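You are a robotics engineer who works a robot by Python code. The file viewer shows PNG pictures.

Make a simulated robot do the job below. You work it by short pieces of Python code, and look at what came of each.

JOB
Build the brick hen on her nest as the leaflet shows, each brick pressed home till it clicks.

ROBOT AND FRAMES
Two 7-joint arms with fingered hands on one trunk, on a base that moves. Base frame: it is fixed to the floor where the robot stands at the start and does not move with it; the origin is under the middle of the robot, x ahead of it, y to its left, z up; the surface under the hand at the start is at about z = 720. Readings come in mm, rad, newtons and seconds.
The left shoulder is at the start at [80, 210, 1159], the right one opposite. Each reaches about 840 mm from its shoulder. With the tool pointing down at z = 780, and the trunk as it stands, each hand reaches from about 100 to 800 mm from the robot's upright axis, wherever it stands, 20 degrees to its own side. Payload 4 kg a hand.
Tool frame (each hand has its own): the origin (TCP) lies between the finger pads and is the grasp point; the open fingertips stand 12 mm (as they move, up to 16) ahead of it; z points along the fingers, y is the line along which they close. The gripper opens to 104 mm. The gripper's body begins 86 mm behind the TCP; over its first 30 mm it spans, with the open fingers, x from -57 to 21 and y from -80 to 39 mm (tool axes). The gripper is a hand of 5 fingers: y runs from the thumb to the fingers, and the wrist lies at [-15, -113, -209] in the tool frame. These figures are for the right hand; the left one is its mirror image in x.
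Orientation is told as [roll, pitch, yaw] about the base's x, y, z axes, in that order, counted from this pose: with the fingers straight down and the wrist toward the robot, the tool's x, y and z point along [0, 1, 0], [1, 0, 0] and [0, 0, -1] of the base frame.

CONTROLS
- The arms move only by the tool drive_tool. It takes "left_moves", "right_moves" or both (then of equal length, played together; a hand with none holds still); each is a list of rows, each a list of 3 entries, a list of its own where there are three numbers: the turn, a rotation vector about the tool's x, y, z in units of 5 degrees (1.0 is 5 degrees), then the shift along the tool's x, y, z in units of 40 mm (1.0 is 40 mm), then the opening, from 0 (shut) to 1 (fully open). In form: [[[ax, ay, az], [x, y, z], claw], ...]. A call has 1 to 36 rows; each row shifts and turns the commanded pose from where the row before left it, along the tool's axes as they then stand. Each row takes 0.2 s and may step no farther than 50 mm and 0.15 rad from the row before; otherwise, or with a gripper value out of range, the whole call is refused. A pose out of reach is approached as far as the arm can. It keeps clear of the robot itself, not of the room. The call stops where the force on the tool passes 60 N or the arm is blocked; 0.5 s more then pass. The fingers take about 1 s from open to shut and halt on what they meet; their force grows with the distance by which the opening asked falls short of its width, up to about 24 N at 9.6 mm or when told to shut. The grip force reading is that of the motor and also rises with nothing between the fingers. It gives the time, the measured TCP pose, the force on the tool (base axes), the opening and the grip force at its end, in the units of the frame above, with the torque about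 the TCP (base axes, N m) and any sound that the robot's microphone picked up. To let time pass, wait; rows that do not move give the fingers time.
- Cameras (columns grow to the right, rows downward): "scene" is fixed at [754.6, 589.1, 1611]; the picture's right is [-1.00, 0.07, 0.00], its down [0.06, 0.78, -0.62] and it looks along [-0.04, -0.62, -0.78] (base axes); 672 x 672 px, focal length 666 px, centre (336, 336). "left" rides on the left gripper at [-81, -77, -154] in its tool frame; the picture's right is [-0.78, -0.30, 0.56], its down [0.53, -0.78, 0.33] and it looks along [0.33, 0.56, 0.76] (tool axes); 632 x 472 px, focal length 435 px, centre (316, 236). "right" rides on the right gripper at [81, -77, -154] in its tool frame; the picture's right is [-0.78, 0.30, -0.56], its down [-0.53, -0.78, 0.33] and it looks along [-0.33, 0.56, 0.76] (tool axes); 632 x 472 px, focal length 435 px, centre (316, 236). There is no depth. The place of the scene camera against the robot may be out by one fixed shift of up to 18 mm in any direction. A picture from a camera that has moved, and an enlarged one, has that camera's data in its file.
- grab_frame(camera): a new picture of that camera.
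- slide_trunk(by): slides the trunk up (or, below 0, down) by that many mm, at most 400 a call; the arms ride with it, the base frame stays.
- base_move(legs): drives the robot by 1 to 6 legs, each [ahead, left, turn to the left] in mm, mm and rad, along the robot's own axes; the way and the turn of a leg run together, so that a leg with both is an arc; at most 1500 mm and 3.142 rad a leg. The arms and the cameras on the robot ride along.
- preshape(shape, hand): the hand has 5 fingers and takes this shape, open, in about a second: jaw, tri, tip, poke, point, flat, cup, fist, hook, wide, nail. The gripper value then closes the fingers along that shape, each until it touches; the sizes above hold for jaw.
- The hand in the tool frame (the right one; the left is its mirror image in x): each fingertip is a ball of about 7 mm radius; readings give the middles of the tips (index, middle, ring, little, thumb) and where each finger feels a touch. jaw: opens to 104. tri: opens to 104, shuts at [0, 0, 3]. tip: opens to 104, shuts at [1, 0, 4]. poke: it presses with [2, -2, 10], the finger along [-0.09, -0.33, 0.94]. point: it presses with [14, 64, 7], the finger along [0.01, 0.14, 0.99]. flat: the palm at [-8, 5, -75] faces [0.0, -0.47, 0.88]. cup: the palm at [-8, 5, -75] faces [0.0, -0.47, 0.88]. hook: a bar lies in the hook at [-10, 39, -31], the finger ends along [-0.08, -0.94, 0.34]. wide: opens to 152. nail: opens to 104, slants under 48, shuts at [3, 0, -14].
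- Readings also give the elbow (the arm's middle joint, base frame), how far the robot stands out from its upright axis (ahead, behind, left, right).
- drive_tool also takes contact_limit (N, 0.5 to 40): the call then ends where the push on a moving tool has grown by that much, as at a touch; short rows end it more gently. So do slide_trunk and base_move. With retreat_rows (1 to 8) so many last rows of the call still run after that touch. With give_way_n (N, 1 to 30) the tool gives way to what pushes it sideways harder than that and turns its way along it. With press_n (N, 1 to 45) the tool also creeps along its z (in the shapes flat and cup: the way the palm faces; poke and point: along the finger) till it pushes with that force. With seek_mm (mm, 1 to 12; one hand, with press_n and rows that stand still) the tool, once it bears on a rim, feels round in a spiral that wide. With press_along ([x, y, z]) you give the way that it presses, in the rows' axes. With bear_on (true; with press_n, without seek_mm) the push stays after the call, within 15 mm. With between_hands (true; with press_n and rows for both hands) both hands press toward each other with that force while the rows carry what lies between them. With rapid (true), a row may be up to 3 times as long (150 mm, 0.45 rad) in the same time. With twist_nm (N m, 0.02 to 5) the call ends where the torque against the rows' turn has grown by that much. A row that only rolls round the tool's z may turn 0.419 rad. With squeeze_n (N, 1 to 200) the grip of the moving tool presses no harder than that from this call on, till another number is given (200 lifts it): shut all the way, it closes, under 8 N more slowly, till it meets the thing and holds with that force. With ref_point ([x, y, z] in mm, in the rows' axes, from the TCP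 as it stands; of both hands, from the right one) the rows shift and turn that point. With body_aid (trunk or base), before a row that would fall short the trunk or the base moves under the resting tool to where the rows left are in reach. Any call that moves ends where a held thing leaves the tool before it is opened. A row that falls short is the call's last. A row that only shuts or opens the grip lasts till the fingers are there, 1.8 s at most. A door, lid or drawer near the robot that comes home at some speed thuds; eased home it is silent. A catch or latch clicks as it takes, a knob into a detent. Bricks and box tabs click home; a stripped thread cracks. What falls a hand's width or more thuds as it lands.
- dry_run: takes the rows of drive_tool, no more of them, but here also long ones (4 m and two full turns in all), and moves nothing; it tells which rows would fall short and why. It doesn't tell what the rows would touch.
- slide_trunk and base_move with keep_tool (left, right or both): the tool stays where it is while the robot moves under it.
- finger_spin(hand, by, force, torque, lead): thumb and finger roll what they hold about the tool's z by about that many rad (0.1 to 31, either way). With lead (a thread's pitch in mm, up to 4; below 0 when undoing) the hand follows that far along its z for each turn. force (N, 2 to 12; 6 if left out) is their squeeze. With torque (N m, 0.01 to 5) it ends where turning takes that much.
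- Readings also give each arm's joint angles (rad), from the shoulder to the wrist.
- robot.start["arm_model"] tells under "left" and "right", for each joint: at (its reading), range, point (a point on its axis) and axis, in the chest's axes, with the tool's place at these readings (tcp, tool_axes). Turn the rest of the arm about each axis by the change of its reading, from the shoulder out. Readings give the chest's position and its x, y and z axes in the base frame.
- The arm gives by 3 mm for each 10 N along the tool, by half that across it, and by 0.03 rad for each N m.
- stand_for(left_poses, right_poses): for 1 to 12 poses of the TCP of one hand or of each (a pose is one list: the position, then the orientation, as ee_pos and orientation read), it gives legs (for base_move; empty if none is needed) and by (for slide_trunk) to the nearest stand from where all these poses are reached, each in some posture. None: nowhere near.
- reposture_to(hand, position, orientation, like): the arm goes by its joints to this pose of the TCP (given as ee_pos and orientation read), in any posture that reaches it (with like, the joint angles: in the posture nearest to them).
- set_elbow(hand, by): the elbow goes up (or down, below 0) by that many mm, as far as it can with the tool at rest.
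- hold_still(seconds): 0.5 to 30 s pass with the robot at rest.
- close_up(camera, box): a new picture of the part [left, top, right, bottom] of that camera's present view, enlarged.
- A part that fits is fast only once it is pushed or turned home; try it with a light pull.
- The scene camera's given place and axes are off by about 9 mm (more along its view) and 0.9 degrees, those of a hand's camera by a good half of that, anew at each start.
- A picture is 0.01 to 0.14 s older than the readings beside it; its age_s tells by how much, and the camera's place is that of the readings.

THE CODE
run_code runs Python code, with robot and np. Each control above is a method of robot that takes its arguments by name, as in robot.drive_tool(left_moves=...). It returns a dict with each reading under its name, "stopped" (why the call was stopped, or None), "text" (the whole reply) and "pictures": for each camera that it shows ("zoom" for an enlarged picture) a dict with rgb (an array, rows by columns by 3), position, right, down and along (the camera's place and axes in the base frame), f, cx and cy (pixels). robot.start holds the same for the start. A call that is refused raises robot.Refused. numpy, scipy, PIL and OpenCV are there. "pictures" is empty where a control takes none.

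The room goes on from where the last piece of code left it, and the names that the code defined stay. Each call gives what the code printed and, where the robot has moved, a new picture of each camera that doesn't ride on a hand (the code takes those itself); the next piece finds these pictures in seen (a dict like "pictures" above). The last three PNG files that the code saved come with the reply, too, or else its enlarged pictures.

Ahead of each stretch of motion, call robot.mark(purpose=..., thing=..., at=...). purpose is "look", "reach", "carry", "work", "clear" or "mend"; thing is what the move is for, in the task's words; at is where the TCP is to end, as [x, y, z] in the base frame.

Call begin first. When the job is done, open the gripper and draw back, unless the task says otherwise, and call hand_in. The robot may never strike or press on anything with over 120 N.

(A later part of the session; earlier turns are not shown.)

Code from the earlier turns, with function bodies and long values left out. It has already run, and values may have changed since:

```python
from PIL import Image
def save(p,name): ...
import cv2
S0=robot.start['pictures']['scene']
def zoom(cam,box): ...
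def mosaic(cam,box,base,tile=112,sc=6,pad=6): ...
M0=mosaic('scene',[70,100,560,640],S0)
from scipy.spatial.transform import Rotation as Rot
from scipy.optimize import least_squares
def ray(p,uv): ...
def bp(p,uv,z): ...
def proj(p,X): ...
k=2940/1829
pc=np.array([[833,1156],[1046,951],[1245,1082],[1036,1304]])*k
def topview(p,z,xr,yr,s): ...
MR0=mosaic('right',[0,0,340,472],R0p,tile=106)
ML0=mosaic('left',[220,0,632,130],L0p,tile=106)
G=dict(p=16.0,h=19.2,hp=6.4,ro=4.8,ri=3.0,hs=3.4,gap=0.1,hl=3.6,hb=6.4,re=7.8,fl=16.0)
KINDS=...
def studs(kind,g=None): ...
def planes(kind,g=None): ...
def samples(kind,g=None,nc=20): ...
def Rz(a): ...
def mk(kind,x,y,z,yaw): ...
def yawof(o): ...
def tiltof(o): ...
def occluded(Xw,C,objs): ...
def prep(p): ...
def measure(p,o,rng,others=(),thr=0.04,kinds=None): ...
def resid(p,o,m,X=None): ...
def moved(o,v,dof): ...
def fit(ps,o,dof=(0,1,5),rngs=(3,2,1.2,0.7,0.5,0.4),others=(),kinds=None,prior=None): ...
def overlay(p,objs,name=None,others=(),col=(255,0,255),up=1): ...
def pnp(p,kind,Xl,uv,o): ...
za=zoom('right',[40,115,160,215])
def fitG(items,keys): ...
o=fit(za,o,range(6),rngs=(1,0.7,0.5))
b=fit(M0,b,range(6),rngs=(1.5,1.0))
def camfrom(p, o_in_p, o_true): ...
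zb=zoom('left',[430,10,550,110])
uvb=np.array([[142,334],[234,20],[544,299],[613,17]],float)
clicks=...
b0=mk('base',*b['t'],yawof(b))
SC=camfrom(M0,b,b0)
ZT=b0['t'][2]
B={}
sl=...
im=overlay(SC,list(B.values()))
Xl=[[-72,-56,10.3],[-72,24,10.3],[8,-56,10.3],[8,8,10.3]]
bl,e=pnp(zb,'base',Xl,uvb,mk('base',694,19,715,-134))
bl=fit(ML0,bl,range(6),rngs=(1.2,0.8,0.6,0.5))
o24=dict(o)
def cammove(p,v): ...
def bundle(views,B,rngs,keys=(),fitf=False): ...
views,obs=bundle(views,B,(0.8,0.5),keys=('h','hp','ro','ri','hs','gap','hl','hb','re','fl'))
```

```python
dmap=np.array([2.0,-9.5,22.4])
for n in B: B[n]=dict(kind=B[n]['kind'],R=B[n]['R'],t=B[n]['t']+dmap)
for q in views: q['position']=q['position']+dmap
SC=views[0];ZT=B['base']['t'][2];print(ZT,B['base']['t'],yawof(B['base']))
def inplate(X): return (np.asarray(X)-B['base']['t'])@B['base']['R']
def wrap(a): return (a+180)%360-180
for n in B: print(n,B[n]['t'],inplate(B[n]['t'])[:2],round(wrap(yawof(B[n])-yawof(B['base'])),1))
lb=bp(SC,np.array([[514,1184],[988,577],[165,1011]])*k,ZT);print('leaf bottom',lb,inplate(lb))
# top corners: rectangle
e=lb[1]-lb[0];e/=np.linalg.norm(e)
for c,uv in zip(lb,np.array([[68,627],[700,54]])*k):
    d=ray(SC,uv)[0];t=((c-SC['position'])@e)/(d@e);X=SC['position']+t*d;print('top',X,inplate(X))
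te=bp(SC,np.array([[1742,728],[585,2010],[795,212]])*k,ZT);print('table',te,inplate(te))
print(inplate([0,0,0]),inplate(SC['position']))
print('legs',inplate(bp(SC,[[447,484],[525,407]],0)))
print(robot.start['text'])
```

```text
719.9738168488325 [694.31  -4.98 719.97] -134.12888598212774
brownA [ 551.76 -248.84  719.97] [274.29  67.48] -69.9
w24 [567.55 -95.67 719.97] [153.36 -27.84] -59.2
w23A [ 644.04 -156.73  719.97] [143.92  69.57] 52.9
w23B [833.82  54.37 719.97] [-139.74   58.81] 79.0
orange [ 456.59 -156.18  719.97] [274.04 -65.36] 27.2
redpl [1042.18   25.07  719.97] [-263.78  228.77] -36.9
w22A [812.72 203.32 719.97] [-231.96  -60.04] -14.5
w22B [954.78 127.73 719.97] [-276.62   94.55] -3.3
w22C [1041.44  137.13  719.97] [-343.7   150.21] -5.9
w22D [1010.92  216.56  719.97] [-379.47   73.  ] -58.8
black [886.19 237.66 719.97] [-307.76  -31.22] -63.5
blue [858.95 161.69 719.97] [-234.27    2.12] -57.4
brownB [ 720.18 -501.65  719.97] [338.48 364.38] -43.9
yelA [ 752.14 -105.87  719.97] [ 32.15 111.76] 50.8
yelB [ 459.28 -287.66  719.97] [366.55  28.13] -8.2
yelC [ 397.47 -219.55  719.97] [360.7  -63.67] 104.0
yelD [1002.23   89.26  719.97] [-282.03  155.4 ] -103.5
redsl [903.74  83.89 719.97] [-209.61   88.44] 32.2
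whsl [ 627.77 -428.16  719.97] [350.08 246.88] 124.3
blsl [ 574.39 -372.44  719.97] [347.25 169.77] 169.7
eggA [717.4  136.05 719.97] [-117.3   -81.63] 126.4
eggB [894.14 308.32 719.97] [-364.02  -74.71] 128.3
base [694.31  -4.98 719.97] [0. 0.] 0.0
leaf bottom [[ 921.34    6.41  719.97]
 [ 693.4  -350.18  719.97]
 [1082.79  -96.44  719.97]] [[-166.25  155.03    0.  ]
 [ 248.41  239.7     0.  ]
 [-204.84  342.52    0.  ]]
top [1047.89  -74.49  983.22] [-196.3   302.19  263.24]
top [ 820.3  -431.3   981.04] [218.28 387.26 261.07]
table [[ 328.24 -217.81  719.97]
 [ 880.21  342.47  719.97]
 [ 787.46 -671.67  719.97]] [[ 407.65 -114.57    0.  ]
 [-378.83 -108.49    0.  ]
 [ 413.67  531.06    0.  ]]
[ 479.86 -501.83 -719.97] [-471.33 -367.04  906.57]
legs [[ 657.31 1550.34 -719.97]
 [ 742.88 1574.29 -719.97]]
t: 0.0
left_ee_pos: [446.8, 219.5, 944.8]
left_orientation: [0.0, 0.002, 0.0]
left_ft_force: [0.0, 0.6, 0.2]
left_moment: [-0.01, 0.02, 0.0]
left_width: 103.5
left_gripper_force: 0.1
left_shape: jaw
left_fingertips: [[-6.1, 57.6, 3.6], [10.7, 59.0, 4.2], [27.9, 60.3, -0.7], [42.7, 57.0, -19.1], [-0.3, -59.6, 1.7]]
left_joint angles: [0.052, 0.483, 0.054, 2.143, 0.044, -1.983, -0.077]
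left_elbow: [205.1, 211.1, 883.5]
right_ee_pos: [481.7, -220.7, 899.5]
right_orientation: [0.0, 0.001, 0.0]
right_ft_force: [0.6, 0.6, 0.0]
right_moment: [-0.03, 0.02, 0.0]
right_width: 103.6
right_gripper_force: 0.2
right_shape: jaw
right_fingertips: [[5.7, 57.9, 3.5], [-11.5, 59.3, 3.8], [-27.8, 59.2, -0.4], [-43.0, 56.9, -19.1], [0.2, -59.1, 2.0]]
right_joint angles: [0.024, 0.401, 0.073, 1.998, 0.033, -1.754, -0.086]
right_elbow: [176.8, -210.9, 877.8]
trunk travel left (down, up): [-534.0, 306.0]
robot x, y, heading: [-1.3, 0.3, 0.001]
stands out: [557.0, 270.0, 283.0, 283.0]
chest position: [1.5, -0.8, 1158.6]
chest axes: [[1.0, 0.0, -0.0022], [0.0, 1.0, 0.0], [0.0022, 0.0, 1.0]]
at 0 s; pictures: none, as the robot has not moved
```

```python
AM=robot.start['arm_model']
def rodr(a,t):
    a=np.asarray(a,float);a=a/np.linalg.norm(a);K=np.array([[0,-a[2],a[1]],[a[2],0,-a[0]],[-a[1],a[0],0]]);return np.eye(3)+np.sin(t)*K+(1-np.cos(t))*K@K
def fk(hand,q):
    m=AM[hand];R=np.eye(3);t=np.zeros(3);pts=[];ax=[]
    for i in range(7):
        p=np.array(m['point'][i]);pts.append(R@p+t);ax.append(R@np.array(m['axis'][i]))
        Ri=rodr(m['axis'][i],q[i]-m['at'][i]);t=R@(p-Ri@p)+t;R=R@Ri
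    return R@np.array(m['tcp'])+t,R@np.array(m['tool_axes']).T,np.array(pts),np.array(ax)
RT0=np.array([[0,1,0],[1,0,0],[0,0,-1]],float).T
def ik(hand,p,R,q0,it=60,cen=0.15):
    rg=np.array(AM[hand]['range']);q=np.array(q0,float);mid=rg.mean(1);hw=(rg[:,1]-rg[:,0])/2
    for _ in range(it):
        P,Rr,pts,ax=fk(hand,q);e=np.r_[(p-P)/300,Rot.from_matrix(R@Rr.T).as_rotvec()]
        J=np.r_[np.cross(ax,P-pts).T/300,ax.T];Jp=J.T@np.linalg.inv(J@J.T+1e-3*np.eye(6))
        x=(q-mid)/hw;dq=Jp@e-cen*(np.eye(7)-np.linalg.pinv(J)@J)@(x**5*3)
        dq*=min(1,0.3/max(abs(dq).max(),1e-9));q=np.clip(q+dq,rg[:,0],rg[:,1])
    P,Rr,pts,ax=fk(hand,q);err=np.linalg.norm(p-P)+300*np.linalg.norm(Rot.from_matrix(R@Rr.T).as_rotvec())
    return q,err,np.minimum(q-rg[:,0],rg[:,1]-q).min(),pts
def test(hand,X,Y,Z,psi,stand,trunk=0,head=0):
    Rh=Rz(np.radians(-head));p=Rh@np.array([Y-stand[1],-(X-stand[0]),720+Z-1158.6-trunk]);q=np.array(AM[hand]['at'])
    n=int(abs(psi-head)//25)+1
    for s in np.linspace(0,psi-head,n+1)[1:]:
        q,err,mg,pts=ik(hand,p,Rz(np.radians(s))@RT0,q,it=25)
    return q,err,mg,pts
jobs=[('right','brownB',-44),('right','brownB',46),('right','brownA',110),('right','brownA',-70),('right','brownA',20),('right','w24',-59),('right','w24',121),('right','w23A',53),('right','yelA',51),('right','yelB',-8),('right','yelB',172),('right','yelC',104),('right','whsl',124),('right','whsl',-56),('right','blsl',170),('right','blsl',-10),('right','orange',27),
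('left','yelD',-103.5),('left','yelA',51),('left','w23B',-101),('left','w22C',-6),('left','w22D',-59),('left','redpl',-37),('left','redsl',-148),('left','redsl',32),('left','black',-63),('left','eggB',0),('left','w22A',-14)]
import time
for stand in [(0,-400),(30,-330)]:
    print(stand)
    for h,n,psi in jobs:
        X=inplate(B[n]['t']);q,err,mg,pts=test(h,X[0],X[1],17,psi,stand);print(' ',h,n,psi,'err %.0f mg %.2f'%(err,mg),q,pts[3].round())
    for psi in (-90,0,90,180):
        q,err,mg,pts=test('right',0,0,60,psi,stand);print('  place',psi,'err %.0f mg %.2f'%(err,mg),q,pts[3].round())
```

```text
(0, -400)
  right brownB -44 err 64 mg 0.00 [ 0.1   1.26 -0.06  0.03 -0.46 -0.77  0.94] [ 355. -238. -111.]
  right brownB 46 err 461 mg 0.00 [ 0.42  1.56  0.23  0.03  0.5  -0.84 -1.55] [ 353. -328.  -23.]
  right brownA 110 err 0 mg 0.45 [ 0.87  1.03 -1.43  0.93  1.67 -1.55 -1.91] [ 228. -417. -157.]
  right brownA -70 err 0 mg 0.44 [-0.36  0.24  0.31  1.55 -0.69 -1.57  1.2 ] [ 126. -185. -295.]
  right brownA 20 err 0 mg 0.69 [ 0.25  0.14  0.15  1.65  0.42 -1.32 -0.76] [ 102. -213. -299.]
  right w24 -59 err 0 mg 0.23 [-0.01 -0.   -0.57  1.8  -0.66 -1.77  1.46] [  60. -221. -300.]
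  right w24 121 err 0 mg 0.47 [ 0.96  0.82 -1.55  1.44  1.47 -1.54 -1.64] [ 187. -400. -205.]
  right w23A 53 err 0 mg 0.58 [ 0.18  0.23 -0.1   1.56  0.56 -1.43 -0.99] [ 125. -221. -296.]
  right yelA 51 err 0 mg 0.78 [-0.05  0.38 -0.22  1.38  0.46 -1.22 -0.65] [ 171. -210. -285.]
  right yelB -8 err 0 mg 0.79 [ 0.3   0.05  0.29  1.75  0.27 -1.22 -0.48] [  76. -203. -300.]
  right yelB 172 err 0 mg 0.10 [ 0.76  1.22 -1.8   0.81  1.62 -1.8  -2.9 ] [ 270. -419.  -97.]
  right yelC 104 err 0 mg 0.40 [ 1.47  1.06 -1.74  1.32  1.72 -1.53 -1.95] [  86. -474. -144.]
  right whsl 124 err 625 mg 0.00 [ 0.27  1.77 -0.14  0.03  0.51 -1.48 -2.69] [ 364. -292.   39.]
  right whsl -56 err 0 mg 0.74 [-0.01  0.79  0.3   0.78 -0.7  -1.11  0.91] [ 277. -202. -224.]
  right blsl 170 err 346 mg 0.00 [-0.02  1.46 -0.89  0.03  0.94 -1.7  -3.  ] [ 375. -219.  -44.]
  right blsl -10 err 0 mg 0.91 [ 0.21  0.44  0.19  1.3   0.07 -1.1  -0.24] [ 185. -229. -280.]
  right orange 27 err 0 mg 0.59 [-0.06 -0.27  0.59  1.97  0.68 -1.37 -0.97] [ -19. -204. -285.]
  left yelD -103.5 err 0 mg 0.24 [ 0.45  1.12 -0.97  0.28  1.45 -1.6  -2.1 ] [ 308.  341. -141.]
  left yelA 51 err 0 mg 0.51 [-1.01  0.75  0.58  0.91 -1.02 -1.5   1.47] [ 170.   42. -231.]
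  left w23B -101 err 0 mg 0.57 [ 0.75  0.79 -1.27  1.21  1.39 -1.43 -1.46] [ 219.  367. -214.]
  left w22C -6 err 0 mg 0.81 [ 0.32  0.42  0.15  1.32  0.29 -1.19 -0.6 ] [ 177.  239. -282.]
  left w22D -59 err 0 mg 0.47 [ 1.06  0.67 -0.73  1.09  1.07 -1.54 -1.45] [ 152.  369. -244.]
  left redpl -37 err 0 mg 0.80 [ 0.31  0.74 -0.06  0.83  0.58 -1.19 -1.01] [ 257.  268. -234.]
  left redsl -148 err 0 mg 0.27 [ 0.43  1.13 -1.49  0.62  1.69 -1.74 -2.39] [ 316.  340. -128.]
  left redsl 32 err 0 mg 0.70 [-0.16  0.14  0.01  1.66 -0.42 -1.3   0.72] [ 100.  206. -300.]
  left black -63 err 0 mg 0.15 [ 0.79  0.19 -0.13  1.6   0.69 -1.86 -1.59] [ 103.  239. -298.]
  left eggB 0 err 0 mg 0.61 [ 0.32 -0.21  0.49  1.95  0.56 -1.3  -0.8 ] [   4.  176. -289.]
  left w22A -14 err 0 mg 0.49 [ 0.1  -0.38  0.21  2.07  0.42 -1.15 -0.58] [ -50.  193. -272.]
  place -90 err 0 mg 0.42 [-1.45  1.12  1.56  1.17 -1.77 -1.59  1.86] [  92.   60. -131.]
  place 0 err 0 mg 0.53 [-0.52  0.12 -0.25  1.84 -0.41 -1.47  0.72] [  95. -206. -300.]
  place 90 err 0 mg 0.44 [ 0.24  0.38 -0.67  1.6   0.81 -1.57 -1.  ] [ 170. -245. -284.]
  place 180 err 0 mg 0.28 [ 0.01  1.21 -1.6   0.92  1.81 -1.73 -2.22] [ 358. -234. -105.]
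(30, -330)
  right brownB -44 err 0 mg 0.51 [ 0.02  0.91  0.15  0.54 -0.59 -0.98  0.85] [ 303. -211. -198.]
  right brownB 46 err 259 mg 0.00 [ 0.36  1.38  0.16  0.03  0.57 -0.9  -1.53] [ 351. -309.  -76.]
  right brownA 110 err 0 mg 0.52 [ 1.12  0.95 -1.6   1.32  1.62 -1.49 -1.74] [ 167. -438. -174.]
  right brownA -70 err 0 mg 0.31 [-0.03  0.02 -0.22  1.77 -0.64 -1.7   1.36] [  66. -215. -300.]
  right brownA 20 err 0 mg 0.67 [ 0.13 -0.12  0.22  1.9   0.44 -1.29 -0.72] [  24. -198. -295.]
  right w24 -59 err 0 mg 0.52 [ 0.8  -0.63 -1.13  1.9  -1.18 -1.4   1.3 ] [ -64.  -90. -237.]
  right w24 121 err 54 mg 0.00 [-0.38  0.1   0.42  1.71  0.58 -2.01 -1.92] [  87. -198. -300.]
  right w23A 53 err 0 mg 0.60 [-0.12 -0.01  0.13  1.8   0.52 -1.4  -0.92] [  56. -210. -300.]
  right yelA 51 err 0 mg 0.78 [-0.19  0.19 -0.19  1.61  0.35 -1.23 -0.53] [ 114. -207. -298.]
  right yelB -8 err 0 mg 0.59 [ 0.24 -0.23  0.34  1.97  0.34 -1.17 -0.45] [  -4. -183. -288.]
  right yelB 172 err 0 mg 0.29 [ 0.97  1.24 -1.93  1.23  1.66 -1.71 -2.67] [ 225. -456.  -91.]
  right yelC 104 err 0 mg 0.29 [-1.35 -0.86  1.39  1.61  1.46 -1.67 -1.89] [   8. -429. -193.]
  right whsl 124 err 359 mg 0.00 [ 0.15  1.46 -0.64  0.03  1.03 -1.63 -2.73] [ 369. -266.  -49.]
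  right whsl -56 err 0 mg 0.76 [-0.17  0.53  0.37  1.19 -0.66 -1.25  0.86] [ 210. -180. -268.]
  right blsl 170 err 7 mg 0.00 [ 0.36  1.19 -1.52  0.29  1.48 -1.86 -3.  ] [ 331. -327. -112.]
  right blsl -10 err 0 mg 0.85 [ 0.17  0.19  0.18  1.61  0.08 -1.16 -0.19] [ 115. -213. -298.]
  right orange 27 err 0 mg 0.42 [ 0.08 -0.59  0.42  2.14  0.76 -1.21 -1.  ] [-103. -187. -239.]
  left yelD -103.5 err 0 mg 0.44 [ 0.86  1.04 -1.35  0.79  1.65 -1.57 -1.95] [ 231.  416. -156.]
  left yelA 51 err 0 mg 0.36 [-1.17  0.49  0.55  1.28 -0.9  -1.65  1.45] [ 118.   89. -272.]
  left w23B -101 err 0 mg 0.27 [ 0.95  0.44 -1.05  1.49  1.04 -1.74 -1.55] [ 133.  318. -275.]
  left w22C -6 err 0 mg 0.71 [ 0.41  0.27  0.21  1.52  0.37 -1.29 -0.75] [ 135.  230. -294.]
  left w22D -59 err 0 mg 0.33 [ 1.29  0.57 -0.75  1.24  1.02 -1.68 -1.55] [ 106.  356. -261.]
  left redpl -37 err 0 mg 0.67 [ 0.46  0.54 -0.11  1.15  0.6  -1.34 -1.03] [ 200.  272. -267.]
  left redsl -148 err 0 mg 0.34 [ 0.75  1.12 -1.69  1.05  1.73 -1.67 -2.26] [ 262.  410. -127.]
  left redsl 32 err 0 mg 0.67 [ 0.02 -0.11 -0.09  1.89 -0.39 -1.26  0.64] [  26.  211. -296.]
  left black -63 err 18 mg 0.00 [ 0.55  0.11  0.4   1.7   0.6  -2.01 -1.82] [  94.  211. -300.]
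  left eggB 0 err 0 mg 0.60 [ 0.28 -0.32  0.77  1.97  0.76 -1.37 -1.  ] [ -22.  166. -280.]
  left w22A -14 err 0 mg 0.41 [ 0.24 -0.6   0.33  2.16  0.66 -1.14 -0.86] [ -99.  160. -238.]
  place -90 err 0 mg 0.20 [-1.67  1.18  1.69  1.27 -1.83 -1.59  1.97] [  31.   65. -112.]
  place 0 err 0 mg 0.42 [-0.6   0.05 -0.43  1.91 -0.52 -1.59  0.93] [  80. -219. -300.]
  place 90 err 0 mg 0.41 [-0.14  0.16 -0.34  1.8   0.62 -1.6  -0.96] [ 107. -213. -299.]
  place 180 err 0 mg 0.38 [ 0.02  1.16 -1.63  1.17  1.81 -1.63 -1.99] [ 353. -237. -117.]
at 0 s; pictures: none, as the robot has not moved
```

```python
def toworld(X): return B['base']['t']+B['base']['R']@np.asarray(X,float)
S1=dict(S0); 
for k_ in ('position','right','down','along'): S1[k_]=SC[k_]
for z_ in (200,300,400): print(z_,bp(S1,[[671,500],[671,580],[671,640],[560,560],[525,510]],z_)[:,:2].round().tolist())
print(proj(S1,np.array([[0,0,720],[150,0,720],[200,0,720],[250,0,720],[100,0,400],[150,0,400]])))
print(toworld([30,-330,0]))
r=robot.stand_for(right_poses=[[720,-501,737,0,0,np.radians(-88)]],left_poses=[[1042,25,730,0,0,np.radians(-81)]]);print(r)
save(zoom('scene',[480,340,672,672]),'a.png')
```

```text
200 [[-61.0, -29.0], [10.0, 150.0], [57.0, 267.0], [234.0, 91.0], [281.0, -28.0]]
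300 [[-3.0, 14.0], [63.0, 180.0], [106.0, 289.0], [271.0, 126.0], [314.0, 15.0]]
400 [[54.0, 58.0], [115.0, 211.0], [155.0, 312.0], [307.0, 161.0], [348.0, 58.0]]
[[764.55 381.23]
 [676.85 386.37]
 [647.37 388.1 ]
 [617.76 389.83]
 [637.94 475.07]
 [613.86 476.63]]
[436.56 203.26 719.97]
{'stopped': None, 'text': 'legs: [[525.0, 75.0, 0.0]]\nby: -100.0', 'legs': [[525.0, 75.0, 0.0]], 'by': -100.0, 'pictures': {}}
at 0 s; pictures: scene, a.png
```

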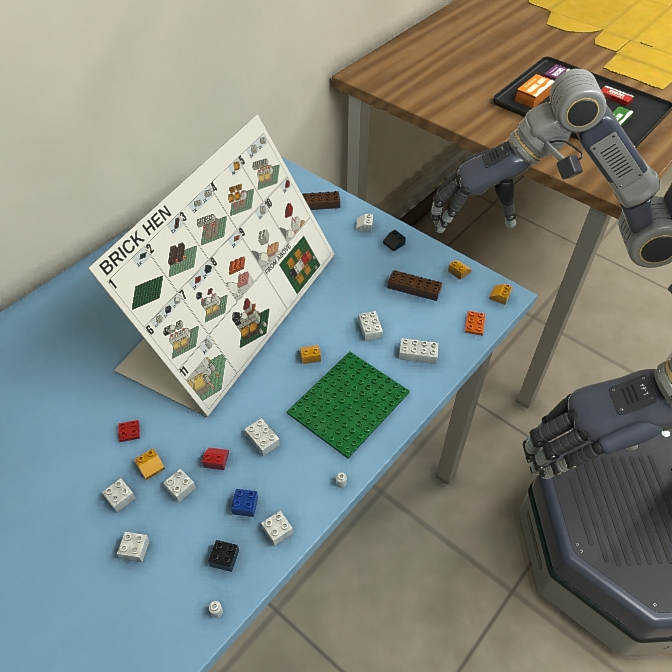

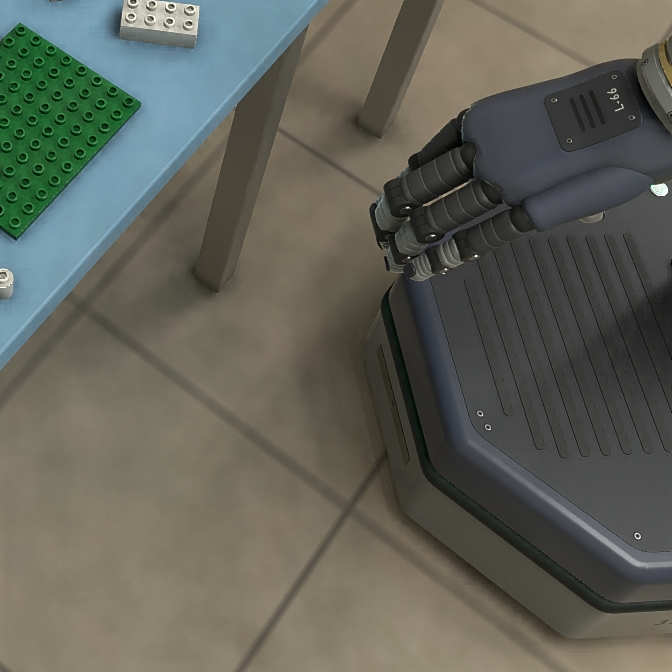

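```python
th=np.radians(yawof(B['base'])+90)-0.001
d=toworld([30,-330,0])[:2]-np.array([-1.3,0.3])
V=np.array([[np.sin(th)/th,-(1-np.cos(th))/th],[(1-np.cos(th))/th,np.sin(th)/th]])
leg=np.linalg.solve(V,d);print(leg,th)
HEAD=yawof(B['base'])+90
robot.mark(purpose='reach',thing='stand in front of the green plate and the bricks',at=[float(x) for x in toworld([250,152,180])])
r=robot.base_move(legs=[[float(leg[0]),float(leg[1]),float(th)]]);print(r['text']);ST=r
R1p=robot.grab_frame(camera='right')['pictures']['right'];L1p=robot.grab_frame(camera='left')['pictures']['left']
save(R1p,'a.png');save(L1p,'b.png')
```

```text
[337.68 361.63] -0.7711943556253007
t: 3.3
left_ee_pos: [911.2, 40.9, 942.8]
left_orientation: [0.001, 0.004, -0.781]
left_ft_force: [0.1, 0.5, 0.0]
left_moment: [0.0, -0.01, -0.01]
left_width: 103.5
left_gripper_force: 0.0
left_shape: jaw
left_fingertips: [[-6.1, 57.6, 3.6], [10.7, 59.0, 4.2], [27.9, 60.3, -0.7], [42.7, 57.0, -19.1], [-0.3, -59.6, 1.7]]
left_joint angles: [0.052, 0.483, 0.054, 2.142, 0.044, -1.983, -0.079]
left_elbow: [736.6, 210.8, 883.3]
right_ee_pos: [627.3, -297.0, 899.2]
right_orientation: [0.002, 0.001, -0.781]
right_ft_force: [-0.3, 0.0, -0.4]
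right_moment: [0.01, -0.01, 0.0]
right_width: 103.6
right_gripper_force: 0.1
right_shape: jaw
right_fingertips: [[5.7, 57.9, 3.5], [-11.5, 59.3, 3.8], [-27.8, 59.2, -0.4], [-43.0, 56.9, -19.1], [0.2, -59.1, 2.0]]
right_joint angles: [0.024, 0.401, 0.073, 1.998, 0.033, -1.756, -0.086]
right_elbow: [419.4, -78.2, 875.4]
trunk travel left (down, up): [-534.0, 306.0]
robot x, y, heading: [438.1, 198.5, -0.783]
stands out: [558.0, 270.0, 283.0, 282.0]
chest position: [441.8, 195.6, 1158.5]
chest axes: [[0.7113, -0.7029, -0.0026], [0.7029, 0.7113, -0.0002], [0.002, -0.0017, 1.0]]
at 3 s; pictures: scene, a.png, b.png
```

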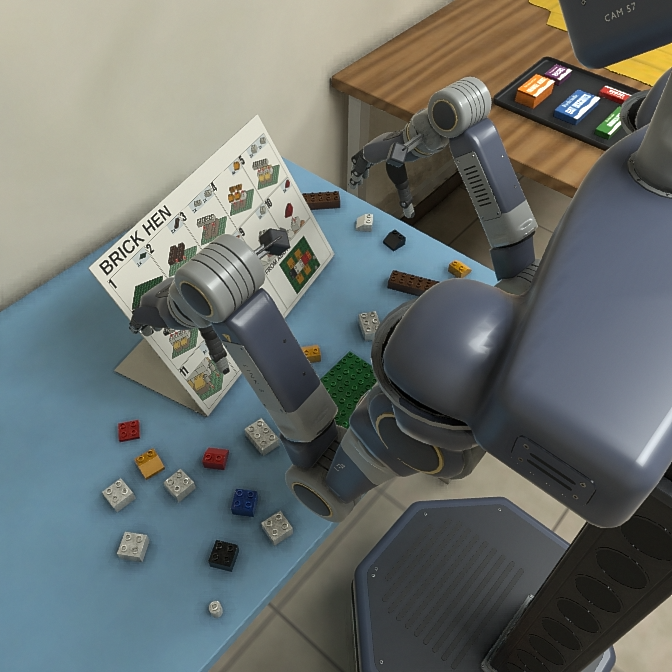

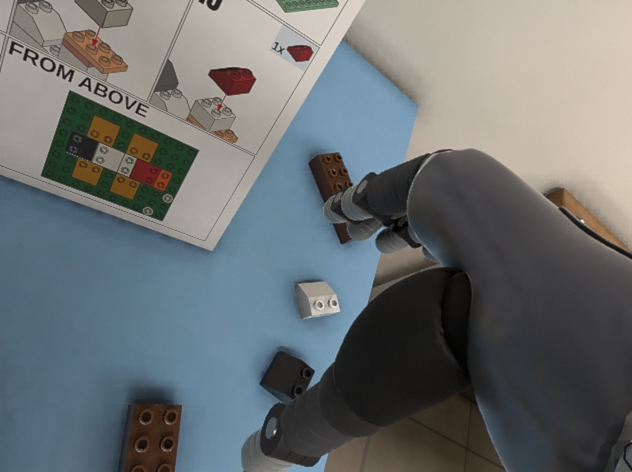

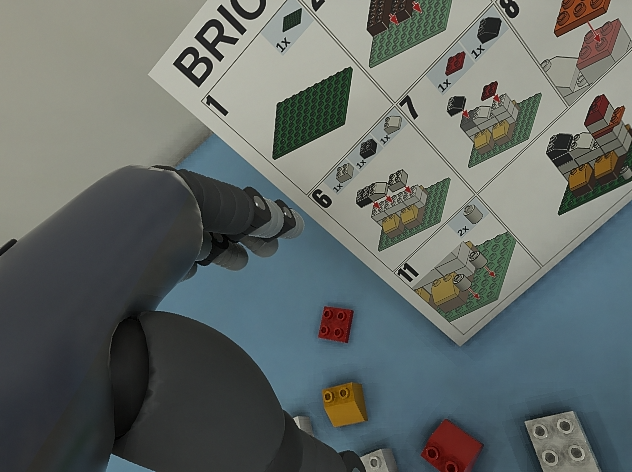

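```python
import time
def snap(cam,sc=3,box=None):
    base=robot.grab_frame(camera=cam)['pictures'][cam];bh,bw=base['rgb'].shape[:2]
    x0,y0,x1,y1=box or (0,0,bw,bh);tw=int(bw/sc);th_=int(tw*bh/bw)
    W=(x1-x0)*sc;H=(y1-y0)*sc;out=np.zeros((H,W,3),np.float32);wt=np.zeros((H,W,1),np.float32)
    xs=np.linspace(x0,max(x0,x1-tw),int(np.ceil(max(0,x1-x0-tw)/(tw*0.8)))+1);ys=np.linspace(y0,max(y0,y1-th_),int(np.ceil(max(0,y1-y0-th_)/(th_*0.8)))+1)
    for y in ys:
        for x in xs:
            xa=min(int(round(x)),bw-tw);ya=min(int(round(y)),bh-th_);z=zoom(cam,[xa,ya,xa+tw,ya+th_]);k_=z['f']/base['f'];a=sc/k_
            M=np.array([[a,0,((0.5-z['cx'])/k_+base['cx']-x0)*sc-0.5],[0,a,((0.5-z['cy'])/k_+base['cy']-y0)*sc-0.5]])
            im=np.asarray(z['rgb']).astype(np.float32);h_,w_=im.shape[:2]
            w=np.outer(np.minimum(np.minimum(np.arange(h_)+1,h_-np.arange(h_)),80),np.minimum(np.minimum(np.arange(w_)+1,w_-np.arange(w_)),80)).astype(np.float32)
            wi=cv2.warpAffine(w,M,(W,H))[...,None];out+=cv2.warpAffine(im,M,(W,H),flags=cv2.INTER_CUBIC,borderMode=cv2.BORDER_REPLICATE)*wi;wt+=wi
    p=dict(base);p['rgb']=np.clip(out/np.maximum(wt,1e-6),0,255).astype(np.uint8);p['f']=base['f']*sc;p['cx']=(base['cx']-x0)*sc;p['cy']=(base['cy']-y0)*sc;p['cam']=cam
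    return p
_samples=samples;_SC={}
def samples(kind,g=None,nc=20):
    if g is not None: return _samples(kind,g,nc)
    key=(kind,tuple(G.values()))
    if key not in _SC: _SC[key]=_samples(kind,None,20 if kind!='base' else 12)
    return _SC[key]
def inview(p,o,mg=0):
    u=proj(p,o['t'])[0];dep=(o['t']-p['position'])@p['along'];rad=max(KINDS[o['kind']][:2])*9*p['f']/max(dep,1);H,W=p['rgb'].shape[:2]
    return dep>50 and -rad<u[0]<W+rad and -rad<u[1]<H+rad
def coarse(p,objs,rpx,step=2,others=()):
    im=prep(p);g=cv2.GaussianBlur(im,(0,0),1.0);gx=cv2.Sobel(g,cv2.CV_32F,1,0)/8;gy=cv2.Sobel(g,cv2.CV_32F,0,1)/8
    U=[];N=[]
    for o in objs:
        X,T,K=samples(o['kind']);Xw=X@o['R'].T+o['t'];v=~occluded(Xw,p['position'],[o]+[q for q in others if q is not o]);u=proj(p,Xw[v]);t=proj(p,Xw[v]+0.05*T[v]@o['R'].T)-u
        t/=np.linalg.norm(t,axis=1)[:,None];U.append(u);N.append(np.stack([-t[:,1],t[:,0]],1))
    U=np.concatenate(U);N=np.concatenate(N);H,W=im.shape[:2];ok=(U[:,0]>0)&(U[:,0]<W)&(U[:,1]>0)&(U[:,1]<H);U=U[ok];N=N[ok]
    if len(U)>900: i=np.random.RandomState(0).choice(len(U),900,replace=False);U=U[i];N=N[i]
    sh=np.arange(-rpx,rpx+1,step);S=np.zeros((len(sh),len(sh)))
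    for i,dy in enumerate(sh):
        x=np.clip((U[:,0][None]+sh[:,None]).astype(int),0,W-1);y=np.clip((U[:,1][None]+dy+0*sh[:,None]).astype(int),0,H-1)
        S[i]=np.minimum(np.linalg.norm(gx[y,x]*N[None,:,0,None]+gy[y,x]*N[None,:,1,None],axis=2),0.25).mean(1)
    i,j=np.unravel_index(S.argmax(),S.shape);return np.array([sh[j],sh[i]],float),S.max()/np.median(S)
def locate(p,objs,rngs=(2.5,1.5,1,0.6,0.4),rpx=0,others=(),pri=0.05):
    prep(p);objs=[o for o in objs if inview(p,o)];allo=objs+list(others)
    if rpx:
        s,qq=coarse(p,objs,rpx,others=allo);p=cammove(p,[0,0,0,300*s[1]/p['f'],-300*s[0]/p['f'],0])
    for rng in rngs:
        ms=[(o,measure(p,o,rng,allo)) for o in objs];ms=[(o,m) for o,m in ms if len(m['idx'])>15]
        def f(v):
            q=cammove(p,v);return np.concatenate([resid(q,o,m)*m['w'] for o,m in ms]+[v*pri])
        s=least_squares(f,np.zeros(6),loss='cauchy',f_scale=max(0.06,rng/5));p=cammove(p,s.x)
    p['H']=s.jac.T@s.jac;p['q']=[(o['kind'],int((abs(resid(p,o,m))<0.15).sum()),m['nvis']) for o,m in ms]
    return p
def axes(p): return np.stack([p['right'],p['down'],p['along']],1)
def camdiff(p,q): # v with cammove(p,v)=q
    A=axes(p);return np.r_[A.T@(q['position']-p['position']),300*Rot.from_matrix(A.T@axes(q)).as_rotvec()]
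def slim(p): return {k_:v for k_,v in p.items() if k_ not in('rgb','im')}
t0=time.time();R1=snap('right');L1=snap('left');print(time.time()-t0)
REC=[]
for cam,nom,v in (('left',ML0,views[1]),('right',MR0,views[2])):
    q=locate(v,list(B.values()),rngs=(0.6,0.4));REC.append(dict(cam=cam,nom=slim(nom),fit=slim(q),stand=0));print(cam,camdiff(nom,q))
for cam,nom,r0 in (('left',L1,REC[0]),('right',R1,REC[1])):
    q=locate(cammove(nom,camdiff(r0['nom'],r0['fit'])),list(B.values()),rpx=70);print(cam,camdiff(nom,q),q['q'])
    REC.append(dict(cam=cam,nom=slim(nom),fit=slim(q),stand=1));overlay(q,[o for o in B.values() if inview(q,o)],cam+'.png')
```

```text
32.07718348503113
left [ 0.13 -2.91 10.63  4.24  3.41  3.71]
right [ 1.41  7.08 -9.68 -0.92 -2.81  2.64]
left [ 6.38 -9.12  8.96  4.31  3.2   4.14] [('b23', 217, 240), ('p22', 236, 265), ('b22', 77, 108), ('b22', 57, 282), ('slope', 168, 214), ('slope', 145, 170)]
right [-6.98 11.8  -5.23  1.54 10.41 -0.96] [('b26', 130, 279), ('b26', 129, 678), ('slope', 65, 219), ('slope', 91, 214)]
at 3 s; pictures: left.png, right.png
```

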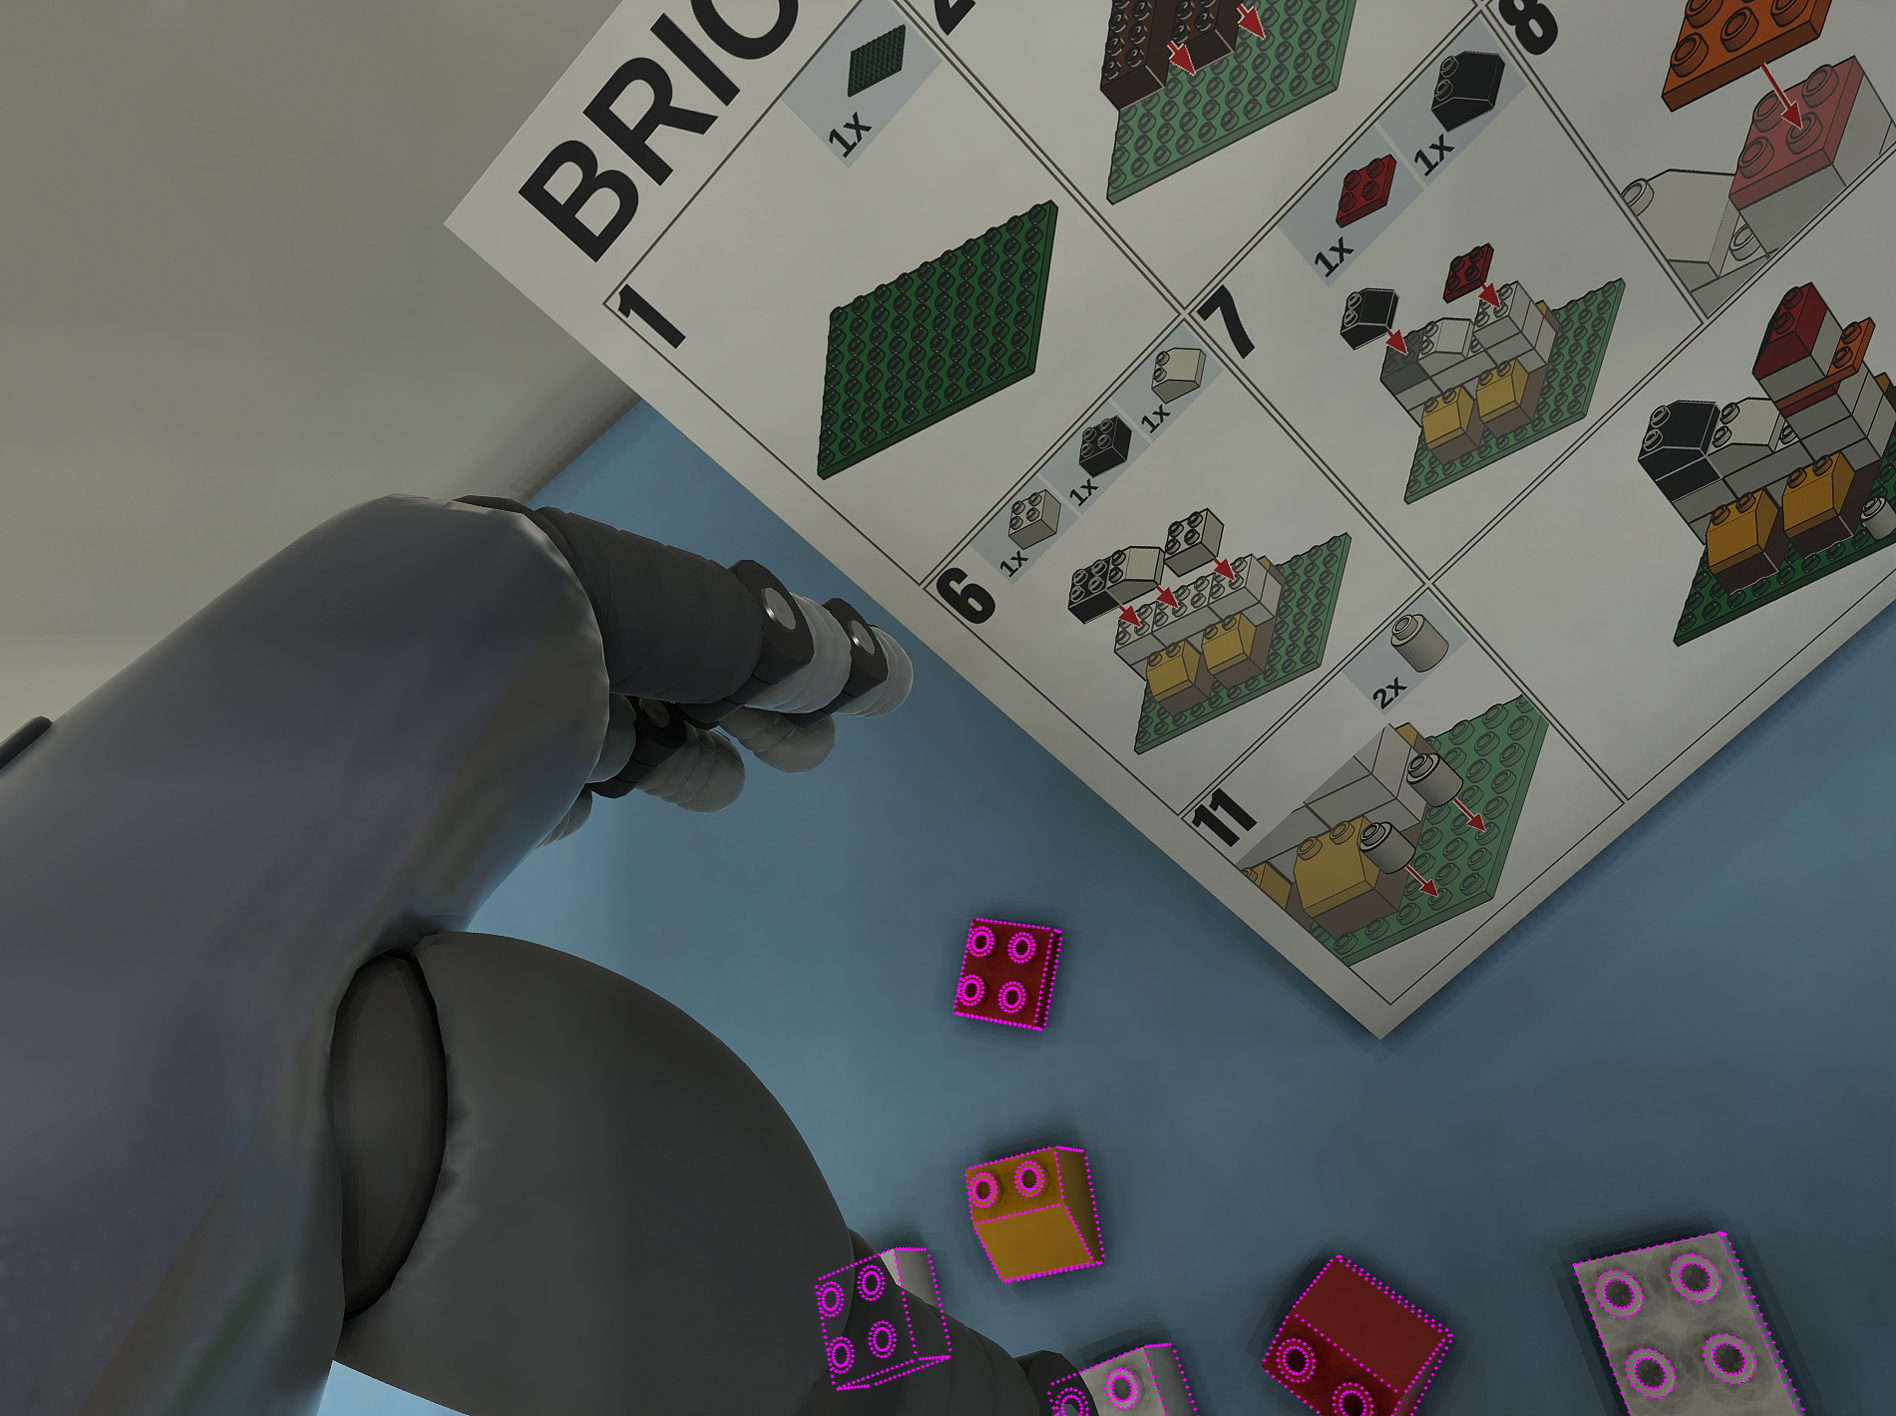

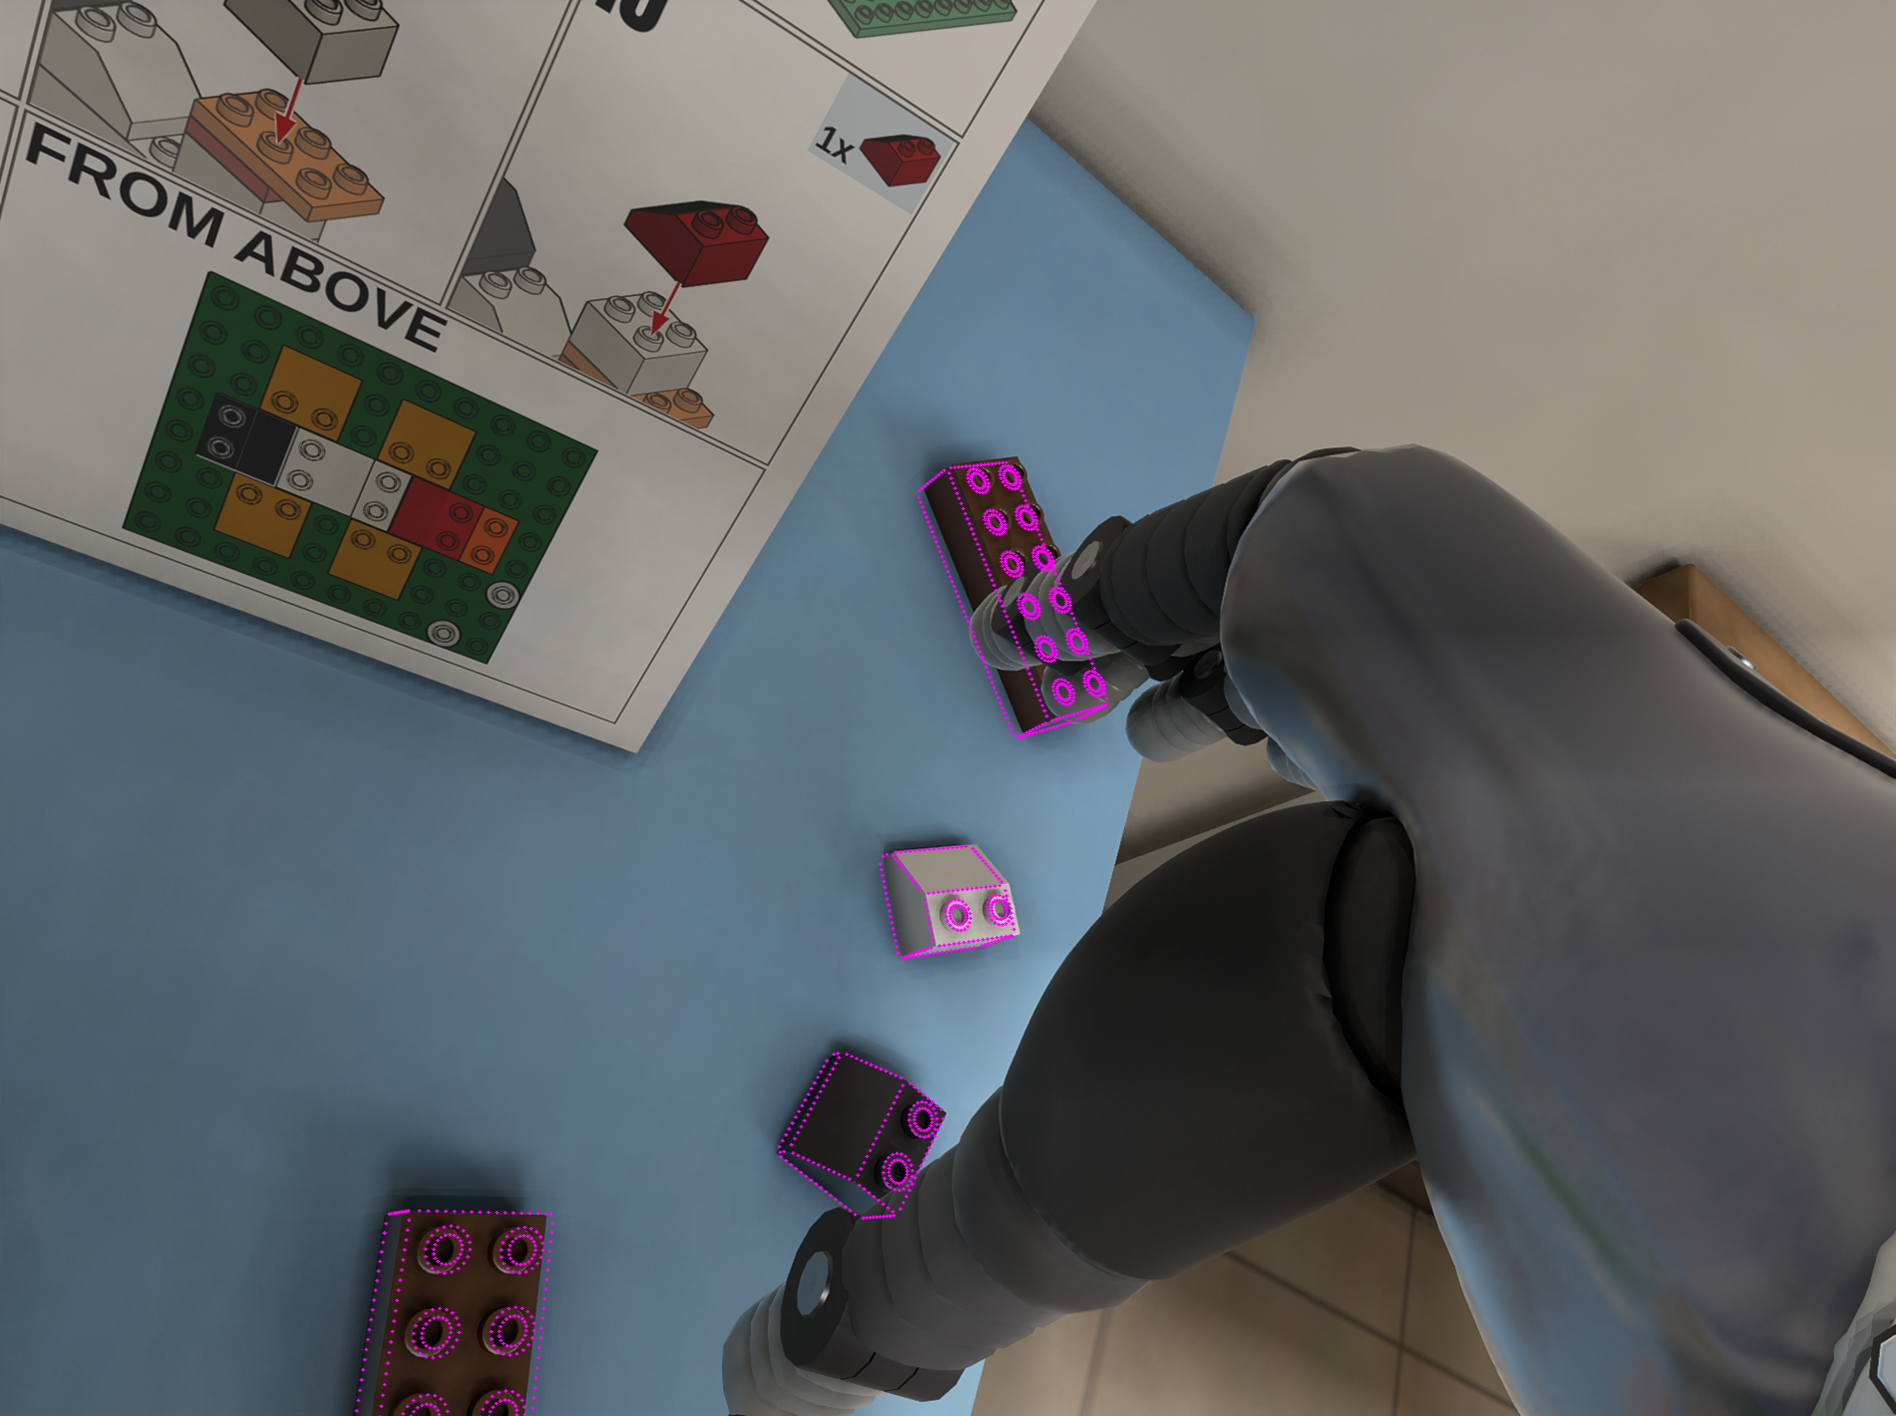

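```python
def locate2(p,objs,rpx,others=(),names=None,**kw):
    prep(p);allo=list(objs)+list(others);P=[];U=[]
    for o in objs:
        if not inview(p,o): continue
        try: s,qq=coarse(p,[o],rpx,others=allo)
        except Exception as e_: continue
        if qq>1.6: P.append(o['t']+[0,0,12]);U.append(proj(p,P[-1])[0]+s)
    P=np.array(P);U=np.array(U)
    s=least_squares(lambda v:np.r_[(proj(cammove(p,v),P)-U).ravel(),v*0.3],np.zeros(6),loss='cauchy',f_scale=4)
    return locate(cammove(p,s.x),objs,others=others,**kw)
def polymask(p,polys,sc=3):
    m=np.zeros(p['rgb'].shape[:2],np.uint8)
    for P in polys: cv2.fillPoly(m,[(np.array(P)*sc).astype(np.int32)],1)
    p['mask']=m>0
polymask(R1,[[[322,200],[365,170],[440,145],[632,145],[632,472],[238,472],[240,440],[275,402],[330,360],[345,320],[400,275],[372,250],[345,235],[325,222]]])
polymask(L1,[[[0,240],[125,162],[180,165],[250,185],[306,215],[300,240],[245,272],[160,305],[250,340],[285,405],[365,455],[365,472],[0,472]]])
qR=locate2(cammove(R1,camdiff(REC[1]['nom'],REC[1]['fit'])),list(B.values()),60);print(camdiff(R1,qR),qR['q'])
qL=locate(cammove(L1,camdiff(REC[2]['nom'],REC[2]['fit'])),list(B.values()),rngs=(0.6,0.4));print(camdiff(L1,qL),qL['q'])
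views=views[:3]+[qL,qR]
t0=time.time();views,obs=bundle(views,B,(1.0,0.6,0.4));print(time.time()-t0)
for i,n,m in obs: print(i,n,len(m['idx']),round(np.median(abs(resid(views[i],B[n],m))),3),end='; ')
print()
REC=[]
for cam,nom,v,sd in (('left',ML0,views[1],0),('right',MR0,views[2],0),('left',L1,views[3],1),('right',R1,views[4],1)):
    q=locate(v,list(B.values()),rngs=(0.4,));REC.append(dict(cam=cam,nom=slim(nom),fit=slim(q),stand=sd));print(cam,camdiff(nom,q),q['position']-nom['position'],np.degrees(Rot.from_matrix(axes(q)@axes(nom).T).as_rotvec()))
```

```text
[ 9.09  8.64 -3.73 -1.17 -1.99  2.22] [('b26', 250, 280), ('b26', 218, 299), ('slope', 189, 220), ('slope', 104, 127)]
[ 6.44 -9.18  8.97  4.27  3.17  4.19] [('b23', 217, 240), ('p22', 236, 265), ('b22', 71, 75), ('slope', 168, 214), ('slope', 145, 170)]
1.0 0.06420618137202072 49
0.6 0.06239861724370551 49
0.4 0.06216473531272428 49
23.09416627883911
0 brownA 674 0.044; 0 w24 486 0.05; 0 w23A 385 0.056; 0 w23B 388 0.039; 0 orange 362 0.051; 0 redpl 263 0.037; 0 w22A 285 0.035; 0 w22B 285 0.039; 0 w22C 286 0.042; 0 w22D 286 0.039; 0 black 286 0.04; 0 blue 286 0.044; 0 brownB 517 0.066; 0 yelA 219 0.059; 0 yelB 218 0.058; 0 yelC 213 0.072; 0 yelD 215 0.064; 0 redsl 222 0.048; 0 whsl 220 0.076; 0 blsl 205 0.06; 0 eggA 101 0.043; 0 eggB 100 0.035; 0 base 2358 0.032; 1 w23B 152 0.024; 1 w22A 275 0.024; 1 w22B 64 0.04; 1 w22D 274 0.044; 1 black 273 0.052; 1 blue 275 0.042; 1 eggA 94 0.039; 1 eggB 93 0.06; 1 base 1500 0.022; 2 brownA 699 0.023; 2 w24 494 0.025; 2 w23A 382 0.019; 2 orange 352 0.033; 2 yelA 200 0.058; 2 yelB 204 0.032; 2 yelC 115 0.039; 2 base 1249 0.024; 3 w23B 240 0.051; 3 redpl 264 0.035; 3 w22B 75 0.049; 3 yelD 212 0.06; 3 redsl 168 0.045; 4 brownA 280 0.037; 4 brownB 298 0.089; 4 whsl 218 0.059; 4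 blsl 122 0.053; 
left [ 0.15 -2.92 10.6   4.21  3.4   3.69] [ 8.11  1.86 -7.19] [-0.35 -0.04 -1.2 ]
right [ 1.46  7.07 -9.66 -0.92 -2.84  2.62] [-10.42  -1.66   5.83] [ 0.65  0.26 -0.3 ]
left [ 6.48 -9.14  8.96  4.27  3.13  4.18] [  2.35 -12.06  -7.41] [-0.22  0.15 -1.26]
right [ 9.19  8.66 -3.74 -1.11 -2.06  2.27] [-11.71  -3.21   5.1 ] [ 0.5  -0.18 -0.32]
at 3 s; pictures: none, as the robot has not moved
```

```python
robot.mark(purpose='reach',thing='far brown 2x6 brick',at=[float(x) for x in B['brownB']['t']+[0,0,17]])
r=robot.preshape(shape='tri',hand='right');ST=r
print({k_:v for k_,v in r.items() if k_.startswith('right')})
R2=snap('right',2);
def tool(r,hand):
    o=r[hand+'_orientation'];return np.array(r[hand+'_ee_pos'],float),Rot.from_euler('xyz',o).as_matrix()@RT0
P,Rt=tool(r,'right');print(Rt.T@(R2['position']-P));print((Rt.T@axes(R2)).T.round(4).tolist())
tips=np.array(r['right_fingertips'])@Rt.T+P
im=R2['rgb'].copy()
for t_,u in zip(tips,proj(R2,tips)): cv2.circle(im,(int(u[0]),int(u[1])),int(7*R2['f']/((t_-R2['position'])@R2['along'])),(255,0,255),1)
Image.fromarray(im).save('a.png')
```

```text
{'right_ee_pos': [626.8, -296.7, 899.4], 'right_orientation': [0.002, 0.001, -0.781], 'right_ft_force': [0.4, 0.6, 0.2], 'right_moment': [0.01, -0.01, -0.02], 'right_width': 102.2, 'right_gripper_force': 0.1, 'right_shape': 'tri', 'right_fingertips': [[8.5, 57.4, 2.9], [-9.1, 58.4, 3.3], [-24.2, -7.4, -49.5], [-37.2, -9.4, -56.0], [0.2, -59.1, 2.0]], 'right_joint angles': [0.024, 0.401, 0.073, 1.998, 0.033, -1.756, -0.086], 'right_elbow': [419.4, -78.2, 875.4]}
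[  82.39  -76.87 -153.26]
[[-0.7739, 0.297, -0.5592], [-0.5366, -0.7767, 0.3299], [-0.3364, 0.5554, 0.7605]]
at 4 s; pictures: scene, a.png
```

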